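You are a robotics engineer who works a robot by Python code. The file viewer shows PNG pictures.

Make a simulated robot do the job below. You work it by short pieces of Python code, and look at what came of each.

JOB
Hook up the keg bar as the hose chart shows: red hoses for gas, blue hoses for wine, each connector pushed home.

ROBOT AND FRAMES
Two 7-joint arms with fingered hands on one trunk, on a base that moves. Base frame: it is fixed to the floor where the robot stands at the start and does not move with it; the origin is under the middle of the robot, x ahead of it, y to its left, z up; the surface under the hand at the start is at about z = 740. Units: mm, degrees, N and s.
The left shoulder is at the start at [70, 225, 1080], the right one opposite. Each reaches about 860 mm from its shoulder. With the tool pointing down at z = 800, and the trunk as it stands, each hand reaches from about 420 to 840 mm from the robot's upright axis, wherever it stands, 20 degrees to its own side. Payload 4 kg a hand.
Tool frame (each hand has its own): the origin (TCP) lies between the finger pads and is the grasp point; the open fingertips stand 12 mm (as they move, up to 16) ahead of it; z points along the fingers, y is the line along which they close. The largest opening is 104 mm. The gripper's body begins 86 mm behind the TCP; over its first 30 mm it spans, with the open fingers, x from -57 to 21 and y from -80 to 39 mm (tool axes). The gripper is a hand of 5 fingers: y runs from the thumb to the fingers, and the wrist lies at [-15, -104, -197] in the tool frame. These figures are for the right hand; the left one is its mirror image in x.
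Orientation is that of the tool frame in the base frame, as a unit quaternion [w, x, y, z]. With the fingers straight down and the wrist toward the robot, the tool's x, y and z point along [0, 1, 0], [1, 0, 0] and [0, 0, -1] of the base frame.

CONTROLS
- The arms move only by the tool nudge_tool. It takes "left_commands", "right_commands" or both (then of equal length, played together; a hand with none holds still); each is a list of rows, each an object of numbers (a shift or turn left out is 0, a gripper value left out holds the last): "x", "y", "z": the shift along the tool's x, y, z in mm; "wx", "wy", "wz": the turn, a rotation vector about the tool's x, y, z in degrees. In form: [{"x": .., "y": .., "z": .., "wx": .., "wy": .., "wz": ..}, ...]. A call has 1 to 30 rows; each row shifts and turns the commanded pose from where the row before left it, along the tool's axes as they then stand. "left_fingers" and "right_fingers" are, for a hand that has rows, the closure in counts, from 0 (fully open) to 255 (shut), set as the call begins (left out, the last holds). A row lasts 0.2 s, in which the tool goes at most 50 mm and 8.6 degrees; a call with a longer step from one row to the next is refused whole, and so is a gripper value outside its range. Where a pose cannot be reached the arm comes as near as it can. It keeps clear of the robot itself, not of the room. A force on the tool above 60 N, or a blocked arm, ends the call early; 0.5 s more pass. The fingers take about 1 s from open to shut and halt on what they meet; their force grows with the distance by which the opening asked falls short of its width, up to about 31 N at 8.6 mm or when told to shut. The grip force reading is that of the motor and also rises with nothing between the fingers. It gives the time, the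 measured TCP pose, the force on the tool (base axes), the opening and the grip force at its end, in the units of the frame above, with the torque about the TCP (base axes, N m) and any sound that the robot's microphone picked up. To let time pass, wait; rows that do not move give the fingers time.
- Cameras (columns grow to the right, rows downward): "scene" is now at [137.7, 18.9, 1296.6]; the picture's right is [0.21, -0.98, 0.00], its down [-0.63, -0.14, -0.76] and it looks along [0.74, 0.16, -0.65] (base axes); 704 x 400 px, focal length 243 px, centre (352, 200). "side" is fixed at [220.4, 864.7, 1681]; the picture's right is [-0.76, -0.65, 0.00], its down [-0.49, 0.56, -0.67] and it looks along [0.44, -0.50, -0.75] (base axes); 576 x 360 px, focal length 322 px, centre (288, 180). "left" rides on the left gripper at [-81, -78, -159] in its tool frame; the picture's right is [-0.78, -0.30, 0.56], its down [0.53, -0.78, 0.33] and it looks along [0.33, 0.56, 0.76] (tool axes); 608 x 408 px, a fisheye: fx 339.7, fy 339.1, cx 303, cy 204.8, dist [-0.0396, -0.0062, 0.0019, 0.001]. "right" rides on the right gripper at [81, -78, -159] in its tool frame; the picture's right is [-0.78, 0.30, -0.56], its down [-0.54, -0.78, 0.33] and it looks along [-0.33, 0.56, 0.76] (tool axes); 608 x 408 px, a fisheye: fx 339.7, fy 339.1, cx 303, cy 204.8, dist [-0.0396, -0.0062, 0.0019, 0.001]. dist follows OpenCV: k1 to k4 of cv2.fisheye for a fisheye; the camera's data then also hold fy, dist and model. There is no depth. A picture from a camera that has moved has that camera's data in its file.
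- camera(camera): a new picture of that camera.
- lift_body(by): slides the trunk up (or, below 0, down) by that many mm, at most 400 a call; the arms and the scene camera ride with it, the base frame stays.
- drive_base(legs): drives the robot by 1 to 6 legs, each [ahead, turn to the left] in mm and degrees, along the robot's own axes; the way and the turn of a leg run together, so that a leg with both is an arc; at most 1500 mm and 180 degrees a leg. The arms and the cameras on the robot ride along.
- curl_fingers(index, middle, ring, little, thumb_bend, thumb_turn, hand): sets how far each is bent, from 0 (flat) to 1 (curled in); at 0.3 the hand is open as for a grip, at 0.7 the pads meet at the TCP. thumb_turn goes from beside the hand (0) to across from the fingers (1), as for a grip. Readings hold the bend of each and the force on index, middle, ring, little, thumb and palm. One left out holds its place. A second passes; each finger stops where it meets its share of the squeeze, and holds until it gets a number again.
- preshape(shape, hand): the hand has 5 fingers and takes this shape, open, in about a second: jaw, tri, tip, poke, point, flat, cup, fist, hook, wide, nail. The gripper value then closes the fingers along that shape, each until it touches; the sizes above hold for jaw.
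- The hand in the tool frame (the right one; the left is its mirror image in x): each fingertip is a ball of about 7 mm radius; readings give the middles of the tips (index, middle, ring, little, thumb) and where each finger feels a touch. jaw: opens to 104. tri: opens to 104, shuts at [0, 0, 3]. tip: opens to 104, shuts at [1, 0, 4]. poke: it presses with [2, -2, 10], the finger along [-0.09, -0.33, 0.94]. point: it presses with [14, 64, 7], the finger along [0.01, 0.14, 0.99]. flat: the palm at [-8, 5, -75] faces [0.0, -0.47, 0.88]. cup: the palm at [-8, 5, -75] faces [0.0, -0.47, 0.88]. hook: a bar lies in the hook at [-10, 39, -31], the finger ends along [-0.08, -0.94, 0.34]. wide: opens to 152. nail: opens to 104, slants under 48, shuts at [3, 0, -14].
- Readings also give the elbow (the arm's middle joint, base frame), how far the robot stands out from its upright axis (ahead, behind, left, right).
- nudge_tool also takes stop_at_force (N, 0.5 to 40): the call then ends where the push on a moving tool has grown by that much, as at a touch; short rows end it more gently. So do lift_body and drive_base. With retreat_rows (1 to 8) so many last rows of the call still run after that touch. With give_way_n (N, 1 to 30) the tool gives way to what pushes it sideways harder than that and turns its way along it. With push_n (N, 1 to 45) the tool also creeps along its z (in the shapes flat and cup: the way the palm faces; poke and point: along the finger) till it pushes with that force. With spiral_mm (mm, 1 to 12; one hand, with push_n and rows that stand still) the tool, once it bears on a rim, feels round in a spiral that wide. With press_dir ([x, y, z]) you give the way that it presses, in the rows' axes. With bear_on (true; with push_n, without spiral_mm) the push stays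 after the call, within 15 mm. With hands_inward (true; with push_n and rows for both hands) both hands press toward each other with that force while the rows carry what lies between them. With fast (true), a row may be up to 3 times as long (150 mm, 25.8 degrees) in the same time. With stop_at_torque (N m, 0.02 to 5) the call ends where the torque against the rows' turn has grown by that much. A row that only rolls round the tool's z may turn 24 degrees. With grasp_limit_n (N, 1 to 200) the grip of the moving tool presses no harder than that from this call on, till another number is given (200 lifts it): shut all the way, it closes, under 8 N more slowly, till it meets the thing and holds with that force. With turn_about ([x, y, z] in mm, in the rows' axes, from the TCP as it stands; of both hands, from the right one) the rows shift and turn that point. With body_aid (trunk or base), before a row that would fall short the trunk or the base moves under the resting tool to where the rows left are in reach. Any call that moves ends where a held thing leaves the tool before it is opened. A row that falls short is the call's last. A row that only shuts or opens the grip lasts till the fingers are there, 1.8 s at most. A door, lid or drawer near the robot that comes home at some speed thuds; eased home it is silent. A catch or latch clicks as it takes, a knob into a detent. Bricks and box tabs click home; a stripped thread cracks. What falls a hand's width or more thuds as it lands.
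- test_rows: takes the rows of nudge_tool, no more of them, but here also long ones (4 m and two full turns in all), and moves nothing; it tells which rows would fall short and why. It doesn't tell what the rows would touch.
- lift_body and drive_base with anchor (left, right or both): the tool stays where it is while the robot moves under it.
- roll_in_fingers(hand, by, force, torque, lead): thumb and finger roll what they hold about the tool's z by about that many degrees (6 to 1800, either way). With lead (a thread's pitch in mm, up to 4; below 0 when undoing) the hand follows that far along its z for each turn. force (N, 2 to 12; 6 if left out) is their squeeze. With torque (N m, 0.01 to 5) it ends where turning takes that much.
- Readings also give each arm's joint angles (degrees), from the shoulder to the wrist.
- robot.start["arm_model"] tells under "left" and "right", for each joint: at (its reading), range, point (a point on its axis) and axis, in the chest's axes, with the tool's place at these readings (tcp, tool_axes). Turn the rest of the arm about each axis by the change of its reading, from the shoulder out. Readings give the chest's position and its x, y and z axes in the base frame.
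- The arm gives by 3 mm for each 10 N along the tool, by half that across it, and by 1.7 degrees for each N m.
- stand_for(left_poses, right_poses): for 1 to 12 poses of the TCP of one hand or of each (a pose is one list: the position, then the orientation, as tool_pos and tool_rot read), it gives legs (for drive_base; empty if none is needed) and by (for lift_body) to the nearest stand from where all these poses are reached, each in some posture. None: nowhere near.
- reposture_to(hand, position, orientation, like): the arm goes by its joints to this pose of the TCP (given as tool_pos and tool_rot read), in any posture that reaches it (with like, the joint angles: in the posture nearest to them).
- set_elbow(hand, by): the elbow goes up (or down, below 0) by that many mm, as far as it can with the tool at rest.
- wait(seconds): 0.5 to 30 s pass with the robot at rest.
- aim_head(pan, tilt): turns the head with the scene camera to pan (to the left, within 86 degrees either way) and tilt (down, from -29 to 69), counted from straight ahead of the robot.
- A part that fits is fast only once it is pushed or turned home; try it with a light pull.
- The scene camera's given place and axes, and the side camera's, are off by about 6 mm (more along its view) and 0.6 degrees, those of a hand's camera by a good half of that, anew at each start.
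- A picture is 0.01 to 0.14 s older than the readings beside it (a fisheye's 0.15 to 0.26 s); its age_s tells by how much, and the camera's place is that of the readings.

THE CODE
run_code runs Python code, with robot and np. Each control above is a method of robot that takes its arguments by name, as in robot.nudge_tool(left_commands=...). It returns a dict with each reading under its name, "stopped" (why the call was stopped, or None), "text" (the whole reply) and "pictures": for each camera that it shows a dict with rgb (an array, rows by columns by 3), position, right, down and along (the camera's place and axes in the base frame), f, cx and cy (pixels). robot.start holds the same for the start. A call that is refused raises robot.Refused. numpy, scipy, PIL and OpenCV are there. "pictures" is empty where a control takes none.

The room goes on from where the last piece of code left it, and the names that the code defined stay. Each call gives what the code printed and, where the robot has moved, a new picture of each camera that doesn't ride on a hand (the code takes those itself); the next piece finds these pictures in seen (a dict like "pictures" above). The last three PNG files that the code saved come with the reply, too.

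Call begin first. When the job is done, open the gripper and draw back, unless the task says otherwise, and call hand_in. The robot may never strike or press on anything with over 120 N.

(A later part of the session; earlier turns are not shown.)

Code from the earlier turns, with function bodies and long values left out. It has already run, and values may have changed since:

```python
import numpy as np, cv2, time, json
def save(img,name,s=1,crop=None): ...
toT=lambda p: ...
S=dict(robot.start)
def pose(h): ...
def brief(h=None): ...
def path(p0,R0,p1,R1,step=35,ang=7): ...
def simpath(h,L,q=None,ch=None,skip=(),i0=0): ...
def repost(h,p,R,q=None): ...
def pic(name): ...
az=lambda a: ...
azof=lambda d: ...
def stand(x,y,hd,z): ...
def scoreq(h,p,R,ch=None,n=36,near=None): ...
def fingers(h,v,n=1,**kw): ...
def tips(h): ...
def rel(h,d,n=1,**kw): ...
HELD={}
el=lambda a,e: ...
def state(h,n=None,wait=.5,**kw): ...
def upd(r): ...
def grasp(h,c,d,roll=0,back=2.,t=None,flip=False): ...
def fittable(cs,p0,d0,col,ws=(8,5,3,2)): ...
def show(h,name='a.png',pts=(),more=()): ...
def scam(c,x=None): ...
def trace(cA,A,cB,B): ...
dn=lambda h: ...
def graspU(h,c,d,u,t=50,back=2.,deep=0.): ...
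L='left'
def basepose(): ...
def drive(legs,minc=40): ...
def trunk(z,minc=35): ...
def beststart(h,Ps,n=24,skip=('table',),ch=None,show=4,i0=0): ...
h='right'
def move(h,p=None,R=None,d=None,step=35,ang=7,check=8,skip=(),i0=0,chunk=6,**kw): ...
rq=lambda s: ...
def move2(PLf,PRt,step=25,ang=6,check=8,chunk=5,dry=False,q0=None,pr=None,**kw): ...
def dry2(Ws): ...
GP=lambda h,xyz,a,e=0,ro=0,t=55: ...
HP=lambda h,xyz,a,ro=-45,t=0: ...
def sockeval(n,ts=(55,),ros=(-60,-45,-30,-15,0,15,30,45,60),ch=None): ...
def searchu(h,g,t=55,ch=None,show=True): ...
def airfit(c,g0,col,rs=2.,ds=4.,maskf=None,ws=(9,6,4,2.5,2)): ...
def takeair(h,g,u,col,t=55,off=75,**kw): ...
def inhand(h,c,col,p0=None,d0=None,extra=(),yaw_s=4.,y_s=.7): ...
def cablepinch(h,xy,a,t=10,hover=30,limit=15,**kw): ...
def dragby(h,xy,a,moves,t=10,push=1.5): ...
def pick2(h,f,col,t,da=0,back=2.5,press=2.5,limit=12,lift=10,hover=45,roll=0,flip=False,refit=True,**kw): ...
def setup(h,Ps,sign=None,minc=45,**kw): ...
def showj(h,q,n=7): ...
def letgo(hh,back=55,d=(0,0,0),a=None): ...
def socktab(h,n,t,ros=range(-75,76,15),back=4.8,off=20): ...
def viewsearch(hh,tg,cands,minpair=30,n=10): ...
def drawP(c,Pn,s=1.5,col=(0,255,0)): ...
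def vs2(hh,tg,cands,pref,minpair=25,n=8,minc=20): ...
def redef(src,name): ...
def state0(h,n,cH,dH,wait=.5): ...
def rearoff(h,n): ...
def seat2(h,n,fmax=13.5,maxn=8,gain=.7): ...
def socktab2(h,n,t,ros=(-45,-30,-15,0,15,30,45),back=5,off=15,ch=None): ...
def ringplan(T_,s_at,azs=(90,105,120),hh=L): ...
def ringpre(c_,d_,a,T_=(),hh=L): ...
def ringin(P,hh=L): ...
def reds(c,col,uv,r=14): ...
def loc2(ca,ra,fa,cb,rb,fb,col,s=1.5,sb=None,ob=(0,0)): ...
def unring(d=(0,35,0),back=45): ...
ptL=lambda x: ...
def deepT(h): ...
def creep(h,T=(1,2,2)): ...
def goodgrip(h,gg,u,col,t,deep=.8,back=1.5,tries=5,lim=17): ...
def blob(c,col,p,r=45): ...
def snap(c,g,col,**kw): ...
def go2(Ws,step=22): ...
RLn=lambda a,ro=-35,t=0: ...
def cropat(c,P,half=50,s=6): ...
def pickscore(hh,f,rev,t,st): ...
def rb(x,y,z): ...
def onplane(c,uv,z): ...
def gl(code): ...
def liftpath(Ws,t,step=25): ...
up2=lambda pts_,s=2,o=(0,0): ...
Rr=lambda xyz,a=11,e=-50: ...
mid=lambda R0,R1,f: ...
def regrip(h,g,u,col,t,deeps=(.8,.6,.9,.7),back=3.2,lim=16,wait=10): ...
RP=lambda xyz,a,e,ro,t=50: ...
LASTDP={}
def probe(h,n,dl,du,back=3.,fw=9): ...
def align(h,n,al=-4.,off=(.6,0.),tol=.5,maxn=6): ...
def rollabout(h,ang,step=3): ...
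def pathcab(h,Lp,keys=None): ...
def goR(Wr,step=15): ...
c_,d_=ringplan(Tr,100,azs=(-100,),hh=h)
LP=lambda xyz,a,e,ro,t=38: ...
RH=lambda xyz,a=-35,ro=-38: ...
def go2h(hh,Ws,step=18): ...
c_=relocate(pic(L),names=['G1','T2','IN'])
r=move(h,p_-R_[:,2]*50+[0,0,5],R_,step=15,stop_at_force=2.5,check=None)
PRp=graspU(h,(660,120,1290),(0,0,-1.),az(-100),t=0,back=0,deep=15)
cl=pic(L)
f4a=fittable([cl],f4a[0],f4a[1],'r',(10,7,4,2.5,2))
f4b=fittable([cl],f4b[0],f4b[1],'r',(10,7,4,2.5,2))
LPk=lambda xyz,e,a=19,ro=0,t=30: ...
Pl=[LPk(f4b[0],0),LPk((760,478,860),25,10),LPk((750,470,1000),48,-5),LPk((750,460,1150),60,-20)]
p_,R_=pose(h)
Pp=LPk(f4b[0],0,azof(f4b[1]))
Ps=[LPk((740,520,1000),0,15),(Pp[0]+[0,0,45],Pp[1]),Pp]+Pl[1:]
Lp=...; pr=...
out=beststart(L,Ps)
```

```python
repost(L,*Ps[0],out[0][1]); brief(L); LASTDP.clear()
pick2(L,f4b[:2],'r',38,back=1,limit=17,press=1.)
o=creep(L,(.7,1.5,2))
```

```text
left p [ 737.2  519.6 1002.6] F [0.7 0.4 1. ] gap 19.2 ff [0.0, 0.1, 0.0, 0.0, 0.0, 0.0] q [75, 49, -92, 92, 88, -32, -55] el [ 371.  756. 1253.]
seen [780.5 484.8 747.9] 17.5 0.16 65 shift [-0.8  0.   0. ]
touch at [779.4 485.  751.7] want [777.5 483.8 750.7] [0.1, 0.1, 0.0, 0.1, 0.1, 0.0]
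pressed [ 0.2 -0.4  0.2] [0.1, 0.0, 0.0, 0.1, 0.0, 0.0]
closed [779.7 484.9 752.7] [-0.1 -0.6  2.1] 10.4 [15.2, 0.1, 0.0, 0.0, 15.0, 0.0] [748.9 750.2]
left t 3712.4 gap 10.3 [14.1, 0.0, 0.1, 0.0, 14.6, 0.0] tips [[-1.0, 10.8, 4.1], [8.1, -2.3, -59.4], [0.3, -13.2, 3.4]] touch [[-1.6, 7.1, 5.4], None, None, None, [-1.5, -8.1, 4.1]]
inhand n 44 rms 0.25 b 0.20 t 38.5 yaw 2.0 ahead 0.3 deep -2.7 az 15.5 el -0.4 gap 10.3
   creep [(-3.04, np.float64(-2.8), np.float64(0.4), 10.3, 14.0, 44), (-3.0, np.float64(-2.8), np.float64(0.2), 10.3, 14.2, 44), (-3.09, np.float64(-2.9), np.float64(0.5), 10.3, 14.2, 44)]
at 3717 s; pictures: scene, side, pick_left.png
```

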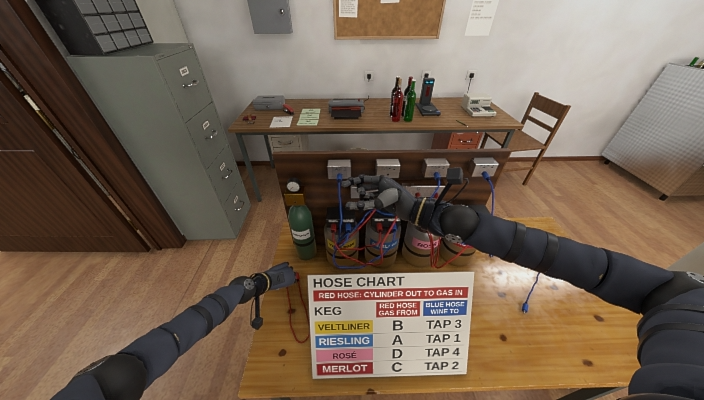

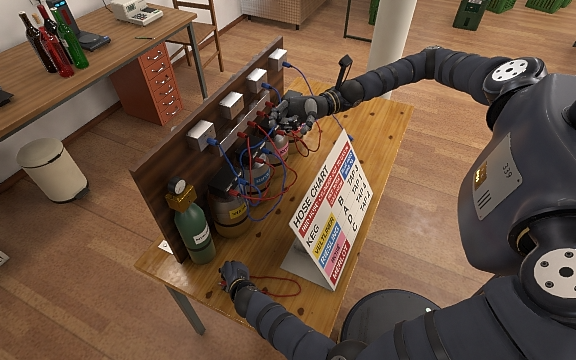

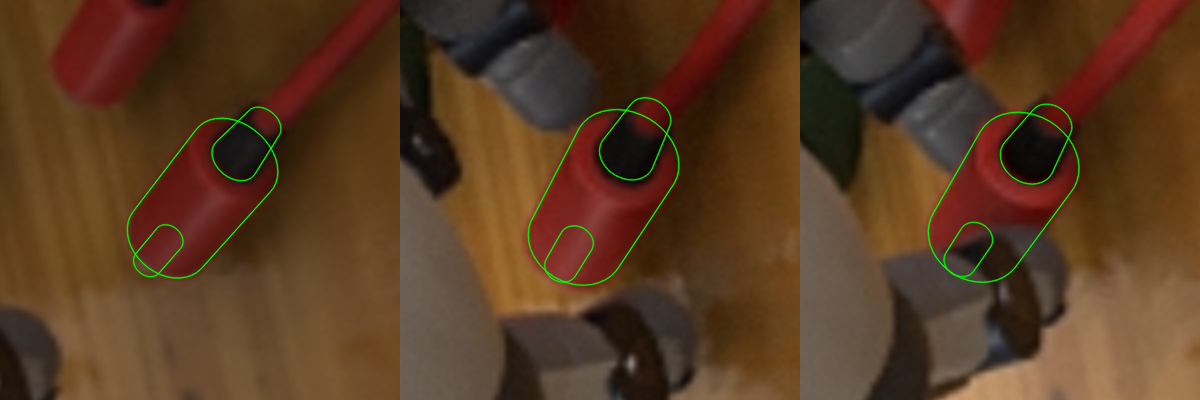

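```python
rel(L,(0,0,-10),5,stop_at_force=3); fingers(L,200,5); print(pose(L)[0],S['left_finger_gap'])
for i in range(4):
    rel(L,(0,0,-1),2); ff=S['left_finger forces']; print(pose(L)[0],toT(S['left_force']),ff,tips(L)[[0,4],2])
    if ff[0]+ff[4]>1.2: break
fingers(L,255,8,grasp_limit_n=16); print('closed',pose(L)[0],toT(S['left_force']),S['left_finger_gap'],S['left_finger forces'],tips(L)[[0,4],2])
rel(L,(0,0,12),2); o=creep(L,(.7,1.5,2)); show(L)
```

```text
[779.4 486.  753.3] 22.3
[780.5 485.5 752.7] [ 0.5 -0.5 -0.1] [0.1, 0.0, 0.1, 0.1, 0.1, 0.0] [749.2 749.7]
[780.3 484.7 751.4] [-0.3  0.8  1.3] [0.9, 0.0, 0.0, 0.1, 0.8, 0.0] [748.9 748.4]
closed [781.1 483.6 752.7] [ 0.7 -1.1  3.8] 9.3 [16.3, 0.0, 0.1, 0.0, 13.9, 0.0] [749.  750.7]
   creep [(-3.95, np.float64(-3.2), np.float64(0.2), 9.5, 6.2, 47), (-3.97, np.float64(-3.2), np.float64(0.2), 9.5, 6.3, 46), (-3.95, np.float64(-3.2), np.float64(0.2), 9.5, 6.2, 47)]
at 3729 s; pictures: scene, side, a.png
```

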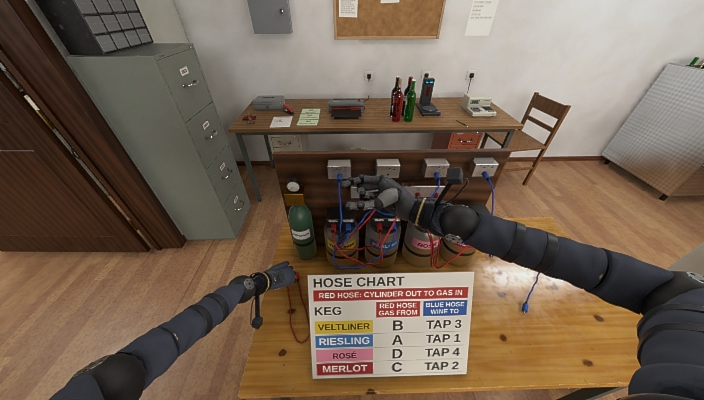

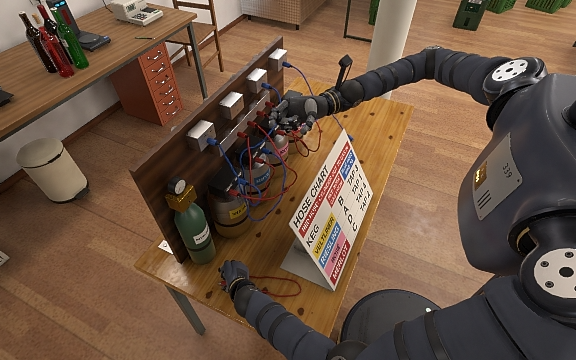

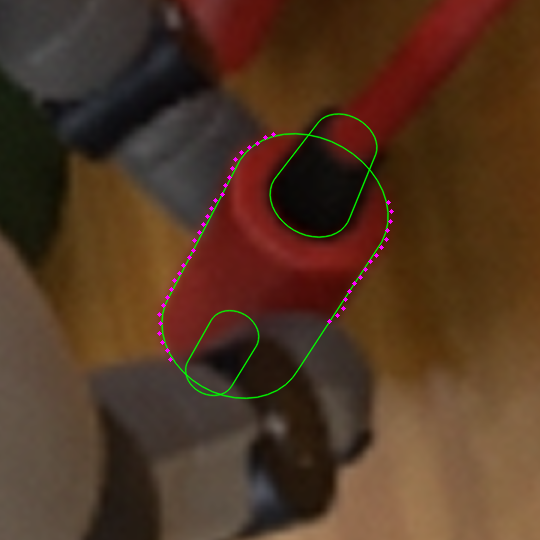

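```python
rel(L,(0,0,-12),6,stop_at_force=2.5); fingers(L,186,5); rel(L,(0,0,40),3); upd(robot.wait(seconds=.5)); c1=pic(L)
g_=fittable([c1],f4b[0],f4b[1],'r',(10,7,4,2.5,2)); print(g_[0],azof(g_[1]),g_[2])
pick2(L,g_[:2],'r',48,back=1,limit=15,press=.3,roll=-3.5)
o=creep(L,(.7,1.5,2))
```

```text
[779.6 486.2 747.9] 17.788097969556386 0.14287398242464183
seen [779.  487.1 747.9] 17.9 0.17 63 shift [-0.6  0.9  0. ]
touch at [777.1 486.9 751.4] want [775.5 486.2 750.2] [0.1, 0.1, 0.0, 0.0, 2.4, 0.1]
pressed [1.1 0.4 2.8] [0.0, 0.0, 0.1, 0.0, 2.4, 0.0]
closed [776.6 485.7 751.6] [-0.  -0.5  0.9] 12.1 [6.4, 0.1, 0.0, 0.0, 6.4, 0.0] [749.5 748.9]
left t 3746.3 gap 12.1 [6.0, 0.0, 0.0, 0.0, 6.0, 0.0] tips [[-0.5, 12.4, 3.7], [8.5, -1.8, -59.0], [-0.4, -13.5, 2.4]] touch [[-2.3, 8.6, 4.6], None, None, None, [-0.9, -8.1, 3.8]]
inhand n 40 rms 0.29 b -0.07 t 48.2 yaw 1.3 ahead 1.3 deep -2.3 az 16.8 el -0.1 gap 12.1
   creep [(-2.83, np.float64(-2.5), np.float64(1.4), 12.1, 6.2, 41), (-2.58, np.float64(-2.7), np.float64(1.8), 12.0, 6.2, 41), (-2.63, np.float64(-2.7), np.float64(1.9), 12.0, 6.2, 41)]
at 3750 s; pictures: scene, side, pick_left.png
```

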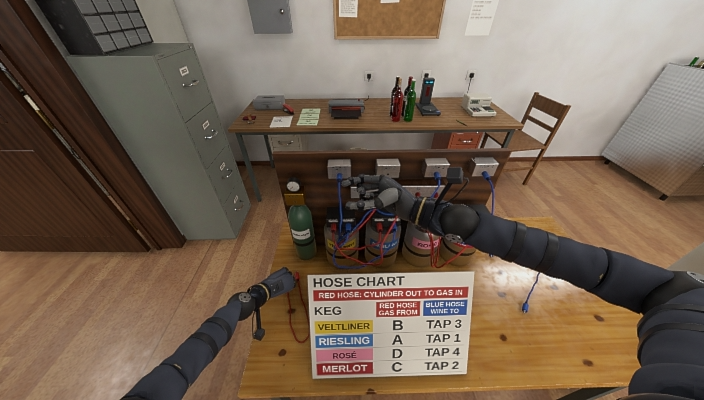

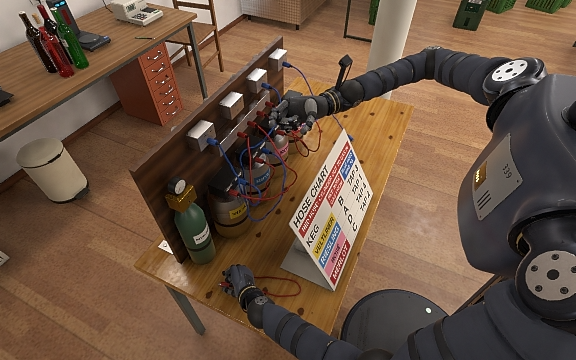

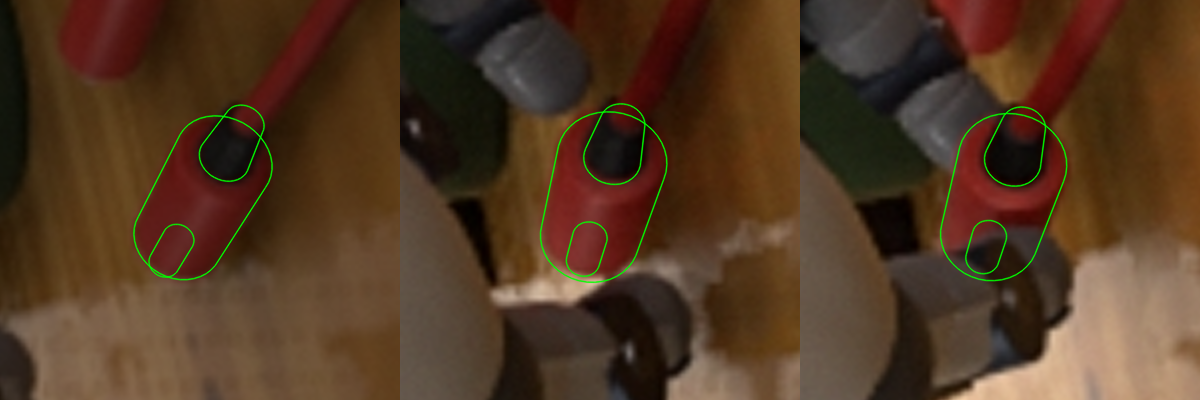

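```python
LPk=lambda xyz,e,a=18,ro=-3,t=48:grasp(L,xyz,el(a,e),ro,t=t,back=1)
Wl=[LPk((762,480,800),14),LPk((750,472,860),30,12),LPk((745,462,930),44,4),LPk((748,455,1010),54,-6),LPk((755,450,1100),60,-16),LPk((765,445,1200),62,-25)]
Lp=[]; pr=pose(L); q=None
for P in Wl: s=simpath(L,path(*pr,*P,25,5),q=q,skip=()); q=s['q']; pr=P; print(s['ok'],s['clear'],s['margin'],s['pair'],q.round())
```

```text
True (23.6, 'table', 1) 23 367 [  18.   19.  -37.   66.  104.   -8. -149.]
False (34.1, 'table', 18) 1 339 [   4.    7.  -10.   75.   95.  -29. -171.]
False (31.1, 'chart', 4) 1 341 [  -7.    9.  -10.   85.   98.  -37. -171.]
False (29.0, 'chart', 4) 1 320 [  -7.   14.  -10.   89.  105.  -44. -171.]
False (37.0, 'chart', 3) 1 203 [  12.   16.  -10.   89.  112.  -54. -171.]
False (52.9, 'chart', 4) 1 156 [  31.   -3.   15.   84.   95.  -84. -169.]
at 3750 s; pictures: none, as the robot has not moved
```

```python
rel(L,(0,0,-10),5,stop_at_force=2.5); fingers(L,186,5); rel(L,(0,0,45),3); upd(robot.wait(seconds=.5)); c1=pic(L); HELD.pop(L,None)
g_=fittable([c1],g_[0],g_[1],'r',(10,7,4,2.5,2)); print(g_[0],azof(g_[1]),g_[2])
move(L,*LPk((730,520,950),0)); brief(L)
Pp=LPk(g_[0],0); Ps=[LPk((690,560,1030),0),(Pp[0]+[0,0,45],Pp[1]),Pp]+Wl
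out=beststart(L,Ps,n=36,show=8)
```

```text
[779.9 486.9 747.9] 16.430398231809733 0.19795983815784673
left p [727.  518.4 951.2] F [-0.4 -0.6  0. ] gap 27.4 ff [0.1, 0.0, 0.0, 0.0, 0.1, 0.0] q [27, 42, -43, 99, 48, -32, -59] el [ 283.  717. 1092.]
46.3 [ 32.  59. -45. 113.  55. -33. -51.] (68.0, 'chart', 4) mg 37 self 137 [  79.   47. -104.   84.   39.   53.  -58.] ((107.7, 'chart', 4), 175, 280)
46.2 [ 46.  64. -63. 113.  52. -26. -40.] (68.0, 'chart', 4) mg 37 self 112 [ 62.  47. -78.  84.  17.  47. -44.] ((107.7, 'chart', 4), 175, 273)
46.1 [ 64.  66. -85. 113.  43. -20. -25.] (68.0, 'chart', 4) mg 37 self 107 [ 49.  44. -57.  84.  -4.  46. -30.] ((104.8, 'chart', 4), 175, 258)
45.9 [  84.   65. -109.  113.   25.  -15.   -1.] (68.0, 'chart', 4) mg 37 self 95 [ 39.  36. -38.  84. -26.  49. -15.] ((95.9, 'chart', 4), 175, 239)
45.5 [  23.   53.  -32.  113. -123.   40.  121.] (68.0, 'chart', 4) mg 33 self 46 [ 31.  21. -14.  84. -55.  60.   2.] ((107.7, 'chart', 4), 175, 193)
45.5 [  18.   45.  -22.  113. -123.   47.  115.] (68.0, 'chart', 4) mg 33 self 45 [ 31.  20. -13.  84. -56.  61.   3.] ((107.7, 'chart', 4), 175, 182)
45.5 [  15.   38.  -14.  113. -125.   54.  108.] (68.0, 'chart', 4) mg 32 self 42 [ 30.  20. -12.  84. -57.  61.   3.] ((107.7, 'chart', 4), 161, 169)
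43.0 [  13.   30.   -7.  113. -127.   61.  103.] (68.0, 'chart', 4) mg 30 self 34 [ 30.  18. -10.  84. -59.  63.   4.] ((107.7, 'chart', 4), 131, 157)
at 3758 s; pictures: scene, side
```

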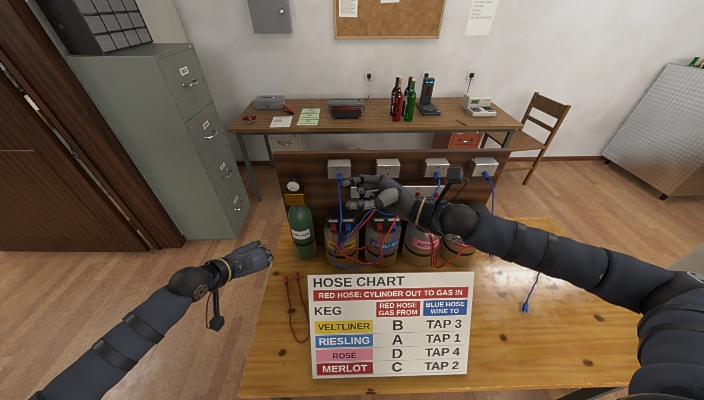

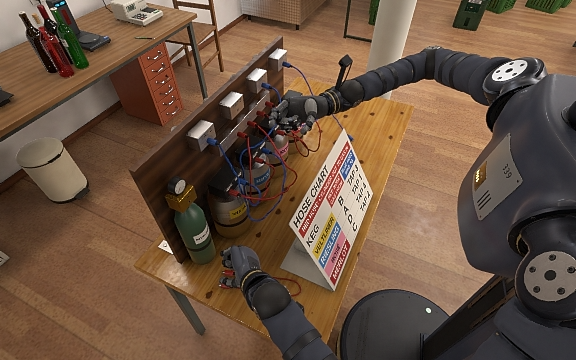

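```python
for sc_,q,s in out[:6]:
    qs=[]; qq=q; pr=Ps[0]
    for P in Ps[1:]: s=simpath(L,path(*pr,*P,25,5),q=qq,skip=('table',)); qq=s['q']; pr=P; qs.append(qq[[2,4,5,6]].round().astype(int).tolist())
    print(q.round(),qs)
```

```text
[ 32.  59. -45. 113.  55. -33. -51.] [[-81, 71, 0, -71], [-106, 72, 15, -54], [-76, 88, 13, -104], [-80, 75, 26, -101], [-86, 62, 36, -96], [-92, 51, 43, -85], [-96, 42, 48, -72], [-99, 36, 51, -56]]
[ 46.  64. -63. 113.  52. -26. -40.] [[-80, 46, 0, -46], [-91, 47, 10, -41], [-55, 41, 3, -72], [-54, 35, 14, -78], [-60, 30, 26, -77], [-66, 24, 35, -69], [-72, 19, 42, -58], [-76, 15, 47, -43]]
[ 64.  66. -85. 113.  43. -20. -25.] [[-80, 22, 0, -22], [-81, 21, 8, -23], [-52, 11, 3, -45], [-45, 4, 12, -54], [-45, 1, 23, -57], [-49, -1, 33, -52], [-53, -2, 41, -43], [-57, -4, 46, -30]]
[  84.   65. -109.  113.   25.  -15.   -1.] [[-80, -4, 0, 4], [-73, -7, 8, -1], [-50, -17, 3, -19], [-36, -24, 13, -31], [-32, -26, 25, -37], [-33, -26, 36, -35], [-36, -25, 43, -28], [-39, -25, 48, -15]]
[  23.   53.  -32.  113. -123.   40.  121.] [[-59, -98, 10, 81], [-45, -73, 16, 42], [-38, -75, 8, 30], [-17, -69, 23, -2], [-11, -64, 37, -15], [-10, -60, 48, -16], [-12, -57, 56, -10], [-14, -55, 60, 2]]
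[  18.   45.  -22.  113. -123.   47.  115.] [[-43, -105, 18, 74], [-38, -83, 19, 44], [-33, -83, 11, 34], [-16, -72, 24, -1], [-10, -66, 38, -15], [-9, -62, 49, -15], [-10, -58, 56, -9], [-13, -56, 61, 3]]
at 3758 s; pictures: none, as the robot has not moved
```

```python
repost(L,*Ps[0],out[2][1]); brief(L)
pick2(L,g_[:2],'r',48,back=1,limit=15,press=.3,roll=-3)
o=creep(L,(.7,1.5)); brief(L)
pr=pose(L); q=None
for P in Wl: s=simpath(L,path(*pr,*P,25,5),q=q,skip=()); q=s['q']; pr=P; print(s['ok'],s['clear'],s['margin'],s['pair'],q.round())
```

```text
left p [ 687.1  559.2 1033.7] F [ 0.4 -1.2  0.5] gap 27.4 ff [0.0, 0.0, 0.1, 0.0, 0.1, 0.1] q [63, 66, -83, 113, 44, -20, -27] el [ 275.  801. 1242.]
seen [778.9 487.1 747.9] 16.8 0.19 63 shift [-1.1  0.2  0. ]
touch at [775.5 487.1 751.8] want [775.4 486.2 750.2] [0.0, 0.0, 0.0, 0.0, 1.5, 0.0]
pressed [0.5 0.1 2. ] [0.1, 0.1, 0.0, 0.1, 2.2, 0.1]
closed [775.3 487.1 751.5] [0.  0.1 0.6] 11.8 [6.4, 0.0, 0.0, 0.0, 6.3, 0.0] [748.3 749.6]
left t 3771.0 gap 12.0 [6.2, 0.0, 0.0, 0.0, 6.1, 0.1] tips [[-1.7, 10.7, 3.8], [9.0, -3.3, -57.2], [1.1, -14.9, 2.9]] touch [[-1.7, 6.6, 3.9], None, None, None, [-0.8, -10.3, 3.4]]
inhand n 40 rms 0.25 b -0.00 t 47.8 yaw 1.0 ahead 1.5 deep -1.9 az 15.8 el 0.1 gap 12.0
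   creep [(-2.2, np.float64(-2.0), np.float64(2.0), 12.0, 6.3, 39), (-2.2, np.float64(-2.0), np.float64(2.1), 12.0, 6.4, 39)]
left p [774.6 487.3 761. ] F [-0.2 -0.8  0.3] gap 12.0 ff [6.4, 0.0, 0.0, 0.1, 6.1, 0.0] q [44, 25, -85, 51, 26, 8, -24] el [ 382.  640. 1092.]
True (24.0, 'table', 1) 48 367 [ 24.  25. -52.  66.  15.   3. -48.]
True (40.6, 'table', 18) 48 329 [ 18.  27. -46.  74.   8.  12. -57.]
True (55.1, 'table', 18) 51 285 [ 19.  31. -47.  78.   5.  23. -59.]
True (68.0, 'chart', 4) 56 237 [ 26.  37. -51.  81.   3.  33. -54.]
True (69.7, 'chart', 4) 61 192 [ 37.  41. -55.  83.   1.  41. -45.]
True (114.5, 'chart', 4) 60 156 [ 51.  44. -59.  84.  -1.  46. -31.]
at 3773 s; pictures: scene, side, pick_left.png
```

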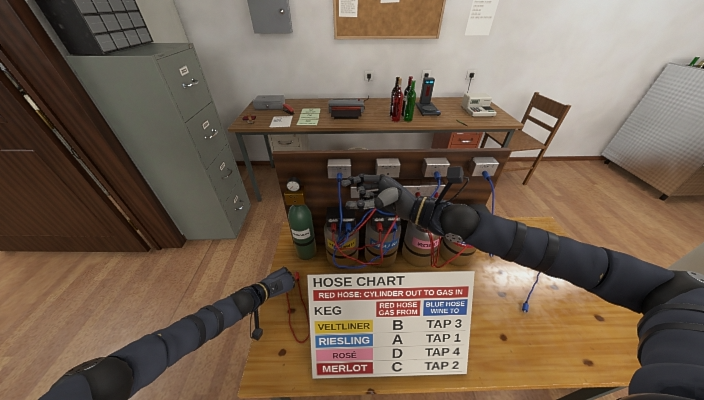

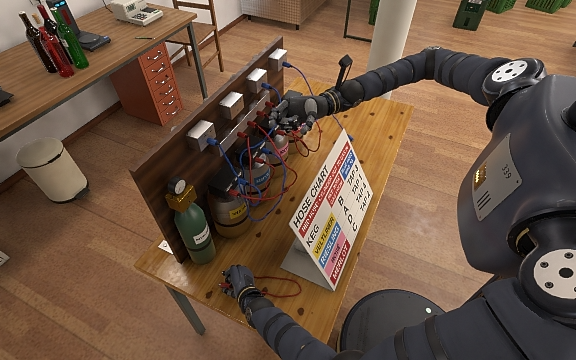

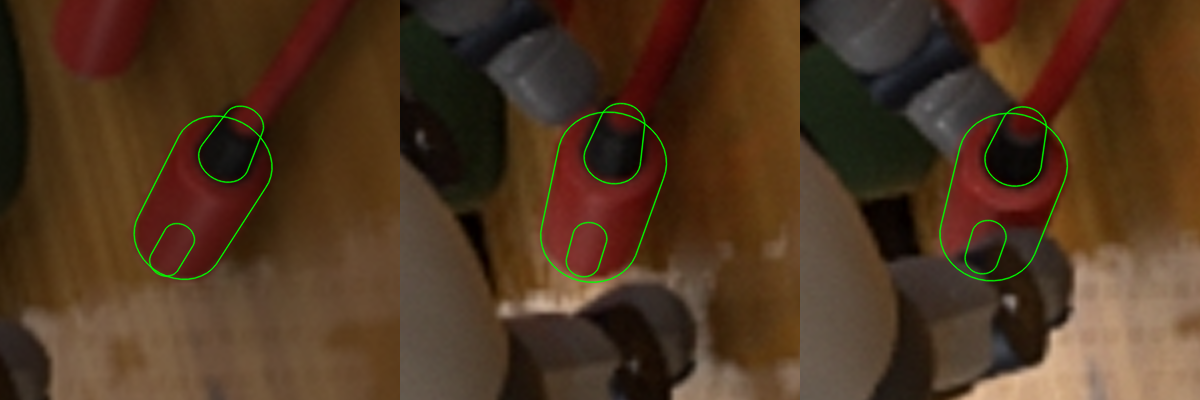

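```python
def liftL(Wl,tmin=33,dmin=-3.4):
    for P in Wl:
        move(L,*P,step=22,ang=5,skip=('table',)); H=state(L,wait=0); print('   ',S['left_finger forces'][0],toT(S['left_force']),np.round(S['left_joint angles']))
        if S['left_finger_gap']<5 or H['deep']<dmin or H['t']<tmin: show(L); raise Exception('grip doubtful')
liftL(Wl[:4]); show(L)
```

```text
inhand n 40 rms 0.21 b 0.30 t 47.4 yaw 0.0 ahead 3.1 deep -2.2 az 17.8 el 14.3 gap 10.7
    6.0 [ 1.2  0.1 -0.3] [ 25.  25. -53.  66.  14.   3. -46.]
inhand n 41 rms 0.33 b 0.29 t 47.3 yaw -0.4 ahead 2.5 deep -2.5 az 12.5 el 31.2 gap 10.0
    5.4 [ 0.1  0.1 -0.7] [ 17.  26. -45.  74.   6.  12. -56.]
inhand n 42 rms 0.28 b 0.49 t 46.9 yaw 1.3 ahead 2.7 deep -2.5 az 2.2 el 45.2 gap 10.0
    5.4 [-0.3  0.5  0.4] [ 18.  31. -46.  78.   2.  23. -57.]
inhand n 37 rms 0.29 b 0.67 t 46.8 yaw 2.5 ahead 4.1 deep -2.5 az -10.6 el 54.8 gap 10.1
    6.0 [ 0.3  0.1 -0.2] [ 26.  37. -51.  82.   2.  33. -54.]
at 3779 s; pictures: scene, side, a.png
```

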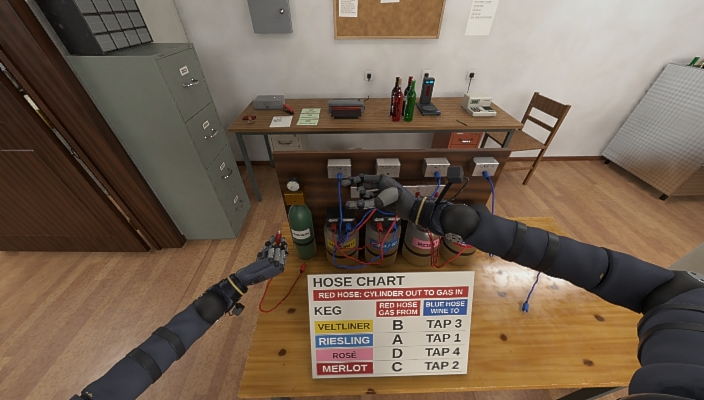

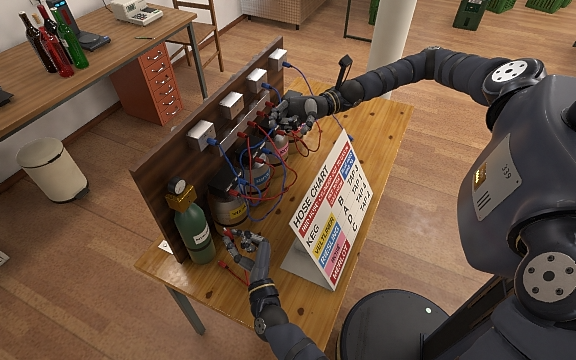

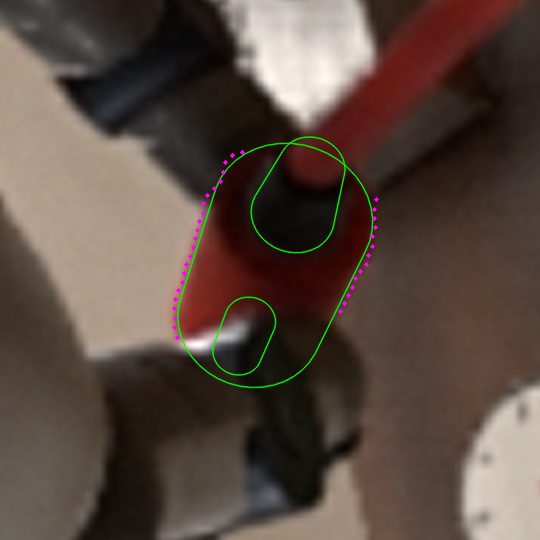

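```python
liftL(Wl[4:]); p_,R_=pose(h); move(h,p_+[10,10,-70],R_); trunk(1445); H=state(L,wait=0)
PRp=graspU(h,(715,290,1165),(0,0,-1.),az(-100),t=0,back=0,deep=15); Lp=path(*pose(h),*PRp); print(simpath(h,Lp),pathcab(h,Lp))
move(h,*PRp); upd(robot.wait(seconds=2)); H=state(L,wait=0); cr=pic(h); cs=scam(pic('scene')); cl=H['cam']; brief(L)
save(np.hstack([drawP(cr,[]),drawP(cl,[])]),'a.png'); save(cv2.resize(np.ascontiguousarray(cs['rgb'][160:320,230:350]).astype(np.uint8),None,fx=6,fy=6,interpolation=cv2.INTER_CUBIC),'b.png')
```

```text
inhand n 40 rms 0.27 b 0.32 t 46.6 yaw 1.5 ahead 3.5 deep -2.0 az -18.7 el 61.5 gap 9.9
    6.2 [ 0.5 -0.4  0.3] [ 36.  41. -54.  84.  -1.  40. -44.]
inhand n 38 rms 0.22 b 0.34 t 46.5 yaw 1.4 ahead 3.9 deep -2.7 az -28.2 el 63.7 gap 9.9
    6.1 [ 0.3  0.1 -1. ] [ 51.  45. -60.  84.  -1.  46. -32.]
chest 1445.0 None
inhand n 36 rms 0.29 b 0.61 t 45.4 yaw -0.8 ahead 4.6 deep -3.3 az -23.1 el 64.7 gap 10.0
{'ok': True, 'clear': (101.4, 'chart', 16), 'self': 111, 'pair': 142, 'margin': 35, 'q': array([  9.8,  26.1, -33. ,  99.6,  32.7,  -3.2,  84.5])} {'b3': (278, 17), 'r3': (235, 17), 'b1': (139, 7), 'r4': (214, 17), 'r2': (146, 7), 'b2': (104, 3)}
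inhand n 38 rms 0.32 b 0.37 t 43.3 yaw -1.0 ahead 4.3 deep -3.8 az -21.8 el 66.8 gap 10.6
left p [ 759.   446.8 1333. ] F [-0.6  0.4 -0.8] gap 10.6 ff [5.8, 0.0, 0.0, 0.1, 5.6, 0.0] q [50, 45, -59, 85, -1, 46, -31] el [ 345.  736. 1294.]
at 3793 s; pictures: scene, side, a.png, b.png
```

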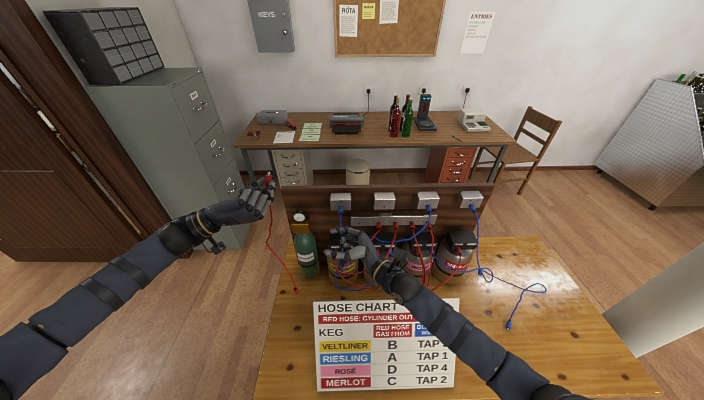

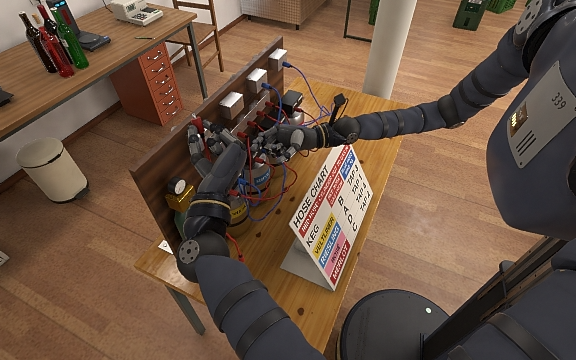

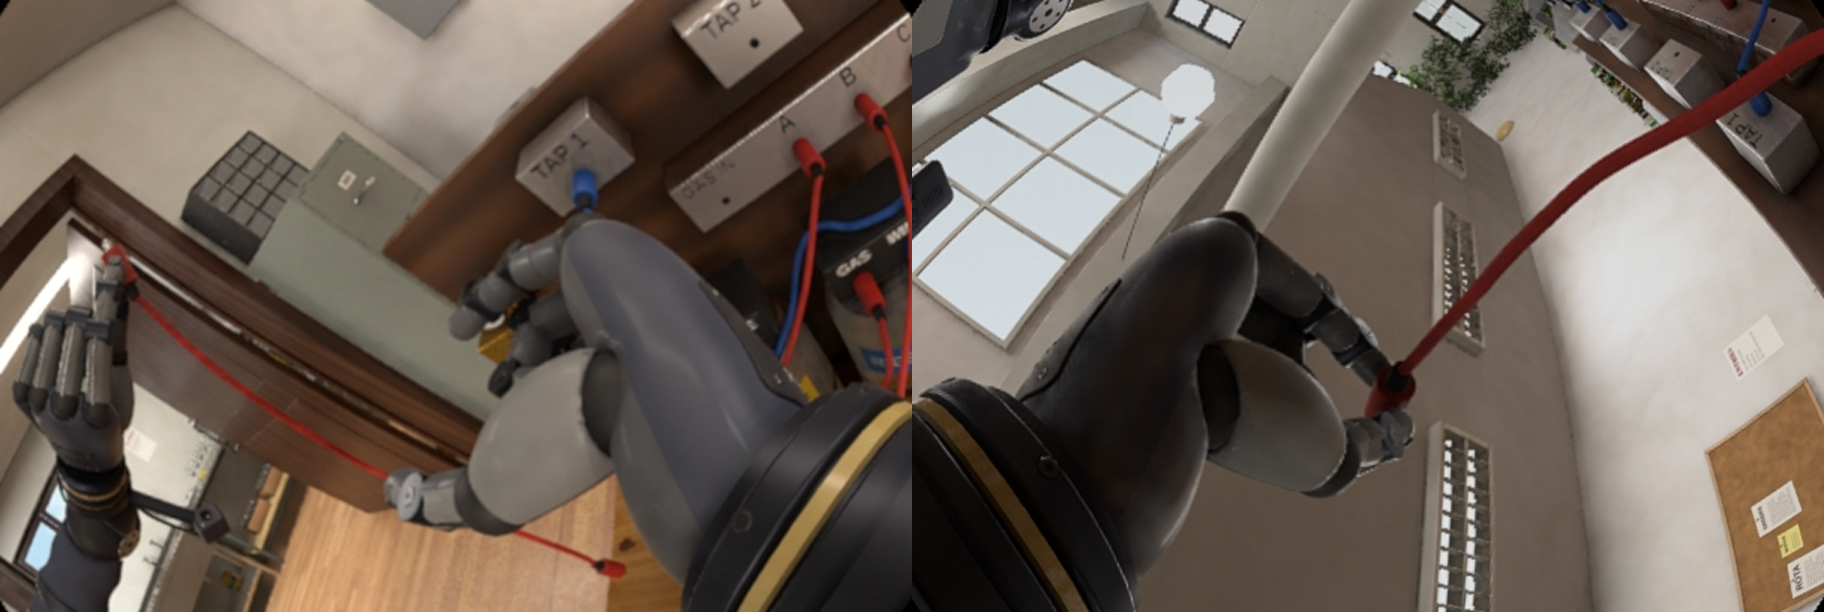

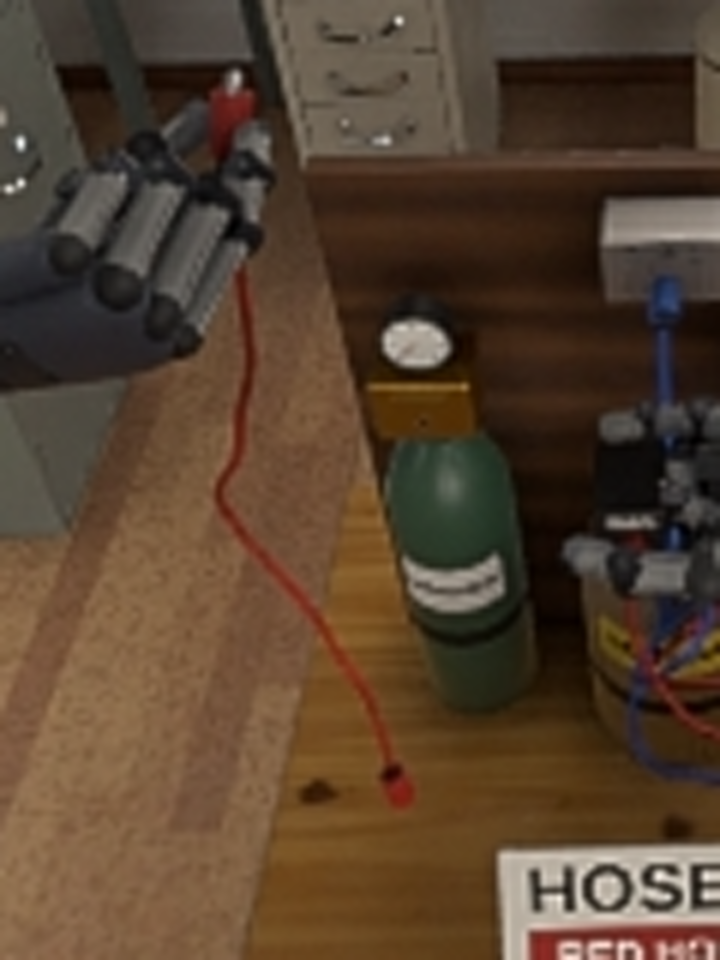

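```python
A_=up2([(137,297),(170,330),(210,363),(250,395),(300,428),(345,455),(385,476),(450,505),(520,533),(560,549),(595,563)],1.5)
B_=up2([(235,170),(240,270),(249,340),(243,400),(235,460),(220,495),(250,545),(290,590),(330,645),(365,695),(390,765)],6,(230,160))
Tr=trace(cr,A_,cs,B_); print(Tr[::5].round())
c_,d_=ringplan(Tr,160,azs=(-100,),hh=h); Pr=ringpre(c_,d_,-100,Tr,hh=h); print(S['left_finger_gap'],S['left_finger forces'])
```

```text
[[ 756.  447. 1313.]
 [ 753.  450. 1293.]
 [ 752.  453. 1275.]
 [ 751.  455. 1255.]
 [ 749.  457. 1236.]
 [ 749.  462. 1217.]
 [ 751.  468. 1196.]
 [ 752.  475. 1174.]
 [ 754.  482. 1151.]
 [ 759.  494. 1124.]
 [ 760.  496. 1100.]
 [ 758.  491. 1077.]
 [ 754.  480. 1056.]
 [ 749.  470. 1035.]
 [ 747.  463. 1012.]
 [ 744.  456.  989.]
 [ 741.  449.  963.]
 [ 740.  447.  930.]]
[ 753.4  479.6 1158.6] [ 0.1  0.3 -0.9]
-100 True True (2.5, 'chart', 17) pair 69 mg 28 18 [ 30.  -5. -47.  51.  30.  32.  88.]
Traceback (most recent call last):
  File "code497", line 4, in <module>
    c_,d_=ringplan(Tr,160,azs=(-100,),hh=h); Pr=ringpre(c_,d_,-100,Tr,hh=h); print(S['left_finger_gap'],S['left_finger forces'])
                                                ~~~~~~~^^^^^^^^^^^^^^^^^^^^
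  File "code278", line 4, in ringpre
    move(hh,*P0,step=45,ang=8); c=pic(hh); save(drawP(c,list(T_)+[c_]),'a.png'); return P
    ~~~~^^^^^^^^^^^^^^^^^^^^^^
  File "code167", line 10, in move
    if s['clear'][0]<check or s['pair']<8: raise Exception('clearance at row %d %s'%(i,s))
                                           ^^^^^^^^^^^^^^^^^^^^^^^^^^^^^^^^^^^^^^^^^^^^^^^
Exception: clearance at row 0 {'ok': True, 'clear': (5.2, 'chart', 17), 'self': 31, 'pair': 120, 'margin': 26, 'q': array([ 25.4,   3.5, -47.4,  58.9,  30. ,  32.6,  90.7])}
at 3793 s; pictures: none, as the robot has not moved
```

```python
d_=np.array([.08,0,-1.]); d_/=np.linalg.norm(d_); P=graspU(h,c_,d_,az(-100),t=0,back=0,deep=15.3); print(simpath(h,path(*pose(h),*P)))
Pr=ringpre(c_,d_,-100,Tr,hh=h); print(S['left_finger_gap'],S['left_finger forces'])
```

```text
{'ok': True, 'clear': (79.9, 'chart', 17), 'self': 2, 'pair': 71, 'margin': 19, 'q': array([ 23. ,  -4.4, -35.6,  69.3,  20.5,   2.7,  76.2])}
11.1 [5.7, 0.0, 0.1, 0.0, 5.5, 0.0]
at 3795 s; pictures: scene, side, a.png
```

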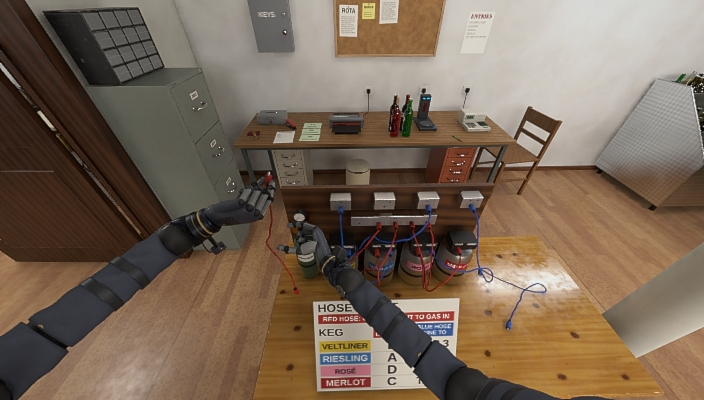

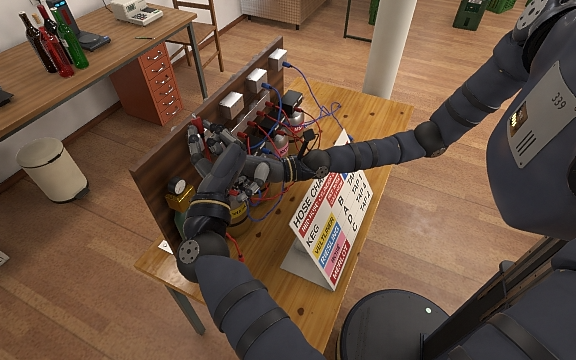

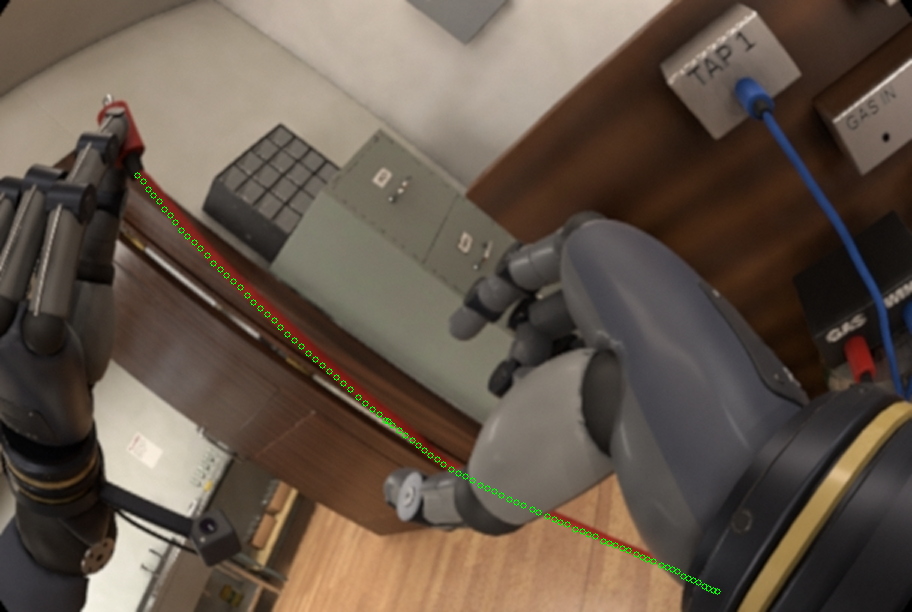

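```python
ringin(Pr,hh=h); brief(h); brief(L); print(Pr[0])
```

```text
ring gap 0.1
right p [ 756.6  491.7 1157.6] F [ 0.3  0.1 -0.3] gap 0.1 ff [0.0, 0.0, 0.0, 0.0, 0.0, 0.0] q [23, -4, -36, 69, 23, 3, 75] el [ 393.  102. 1151.]
left p [ 759.  447. 1333.] F [-0.2 -1.2  0.5] gap 12.0 ff [5.7, 0.0, 0.0, 0.0, 5.6, 0.1] q [50, 45, -59, 85, -1, 46, -31] el [ 345.  736. 1294.]
[ 755.5  491.4 1158.7]
at 3800 s; pictures: scene, side, b.png
```

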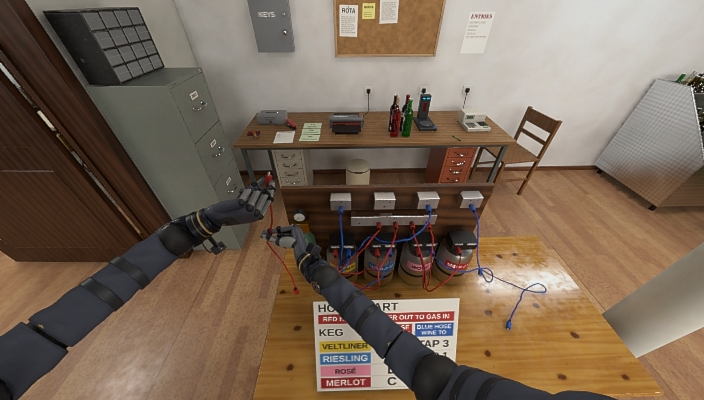

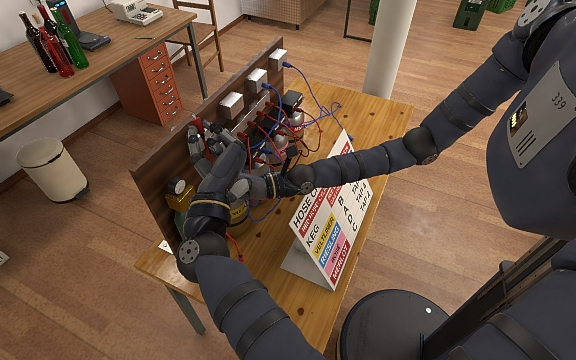

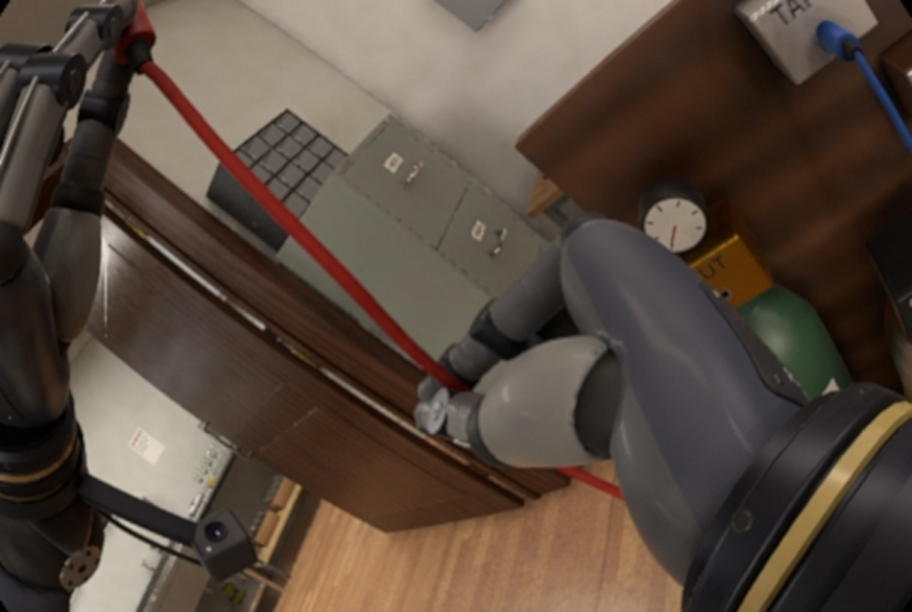

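```python
RR0=pose(h)[1]; RL0=pose(L)[1]; RR1=HP(h,(0,0,0),-25,-38,0)[1]; RL1=LPk((0,0,0),35,-30)[1]
Ws=[((np.array([742,480,1335.]),RL0),(np.array([755,440,1200.]),mid(RR0,RR1,.35))),
    ((np.array([715,490,1305.]),mid(RL0,RL1,.5)),(np.array([752,395,1262.]),mid(RR0,RR1,.7))),
    ((np.array([700,470,1235.]),RL1),(np.array([745,365,1320.]),RR1))]
dry2(Ws)
```

```text
True (88.1, 'chart', 17, 'right') pair 82 {'left': 58, 'right': 22} {'left': [49, 49, -58, 86, 0, 49, -31], 'right': [36, 17, -52, 83, 21, -4, 73]} dist 141
True (125.9, 'plugs', 8, 'right') pair 77 {'left': 52, 'right': 44} {'left': [53, 57, -65, 92, -4, 46, -18], 'right': [64, 35, -77, 95, 25, -7, 69]} dist 111
True (179.9, 'taps', 7, 'right') pair 73 {'left': 51, 'right': 41} {'left': [57, 57, -75, 92, -11, 43, -7], 'right': [98, 39, -106, 102, 32, -6, 63]} dist 142
at 3800 s; pictures: none, as the robot has not moved
```

```python
for a_,b_ in Ws: move2(a_,b_,step=20,ang=6)
save(pic(h),'b.png',1.5)
fingers(L,150,5); HELD.pop(L,None); upd(robot.wait(seconds=1)); r=rel(L,(-20,55,10),4,stop_at_force=3); print(r['stopped']); upd(robot.wait(seconds=1))
save(np.hstack([drawP(pic(L),[]),drawP(pic(h),[])]),'a.png')
```

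```text
L [ 742.  478. 1335.] [48, 49, -57, 86, 0, 49, -31] 12.6 R [ 754.  439. 1197.] [36, 18, -52, 84, 22, -3, 72] 0.1
L [ 716.  493. 1304.] [52, 57, -64, 92, -4, 47, -18] 12.0 R [ 753.  397. 1264.] [65, 35, -78, 95, 28, -7, 68] 0.1
Traceback (most recent call last):
  File "code501", line 1, in <module>
    for a_,b_ in Ws: move2(a_,b_,step=20,ang=6)
                     ~~~~~^^^^^^^^^^^^^^^^^^^^^
  File "code180", line 20, in move2
    if r['stopped']: raise Exception('STOP '+r['stopped'])
                     ^^^^^^^^^^^^^^^^^^^^^^^^^^^^^^^^^^^^^
Exception: STOP stopped in row 4 (left hand): the held thing left the tool; the commanded pose is now the measured one
at 3810 s; pictures: scene, side
```

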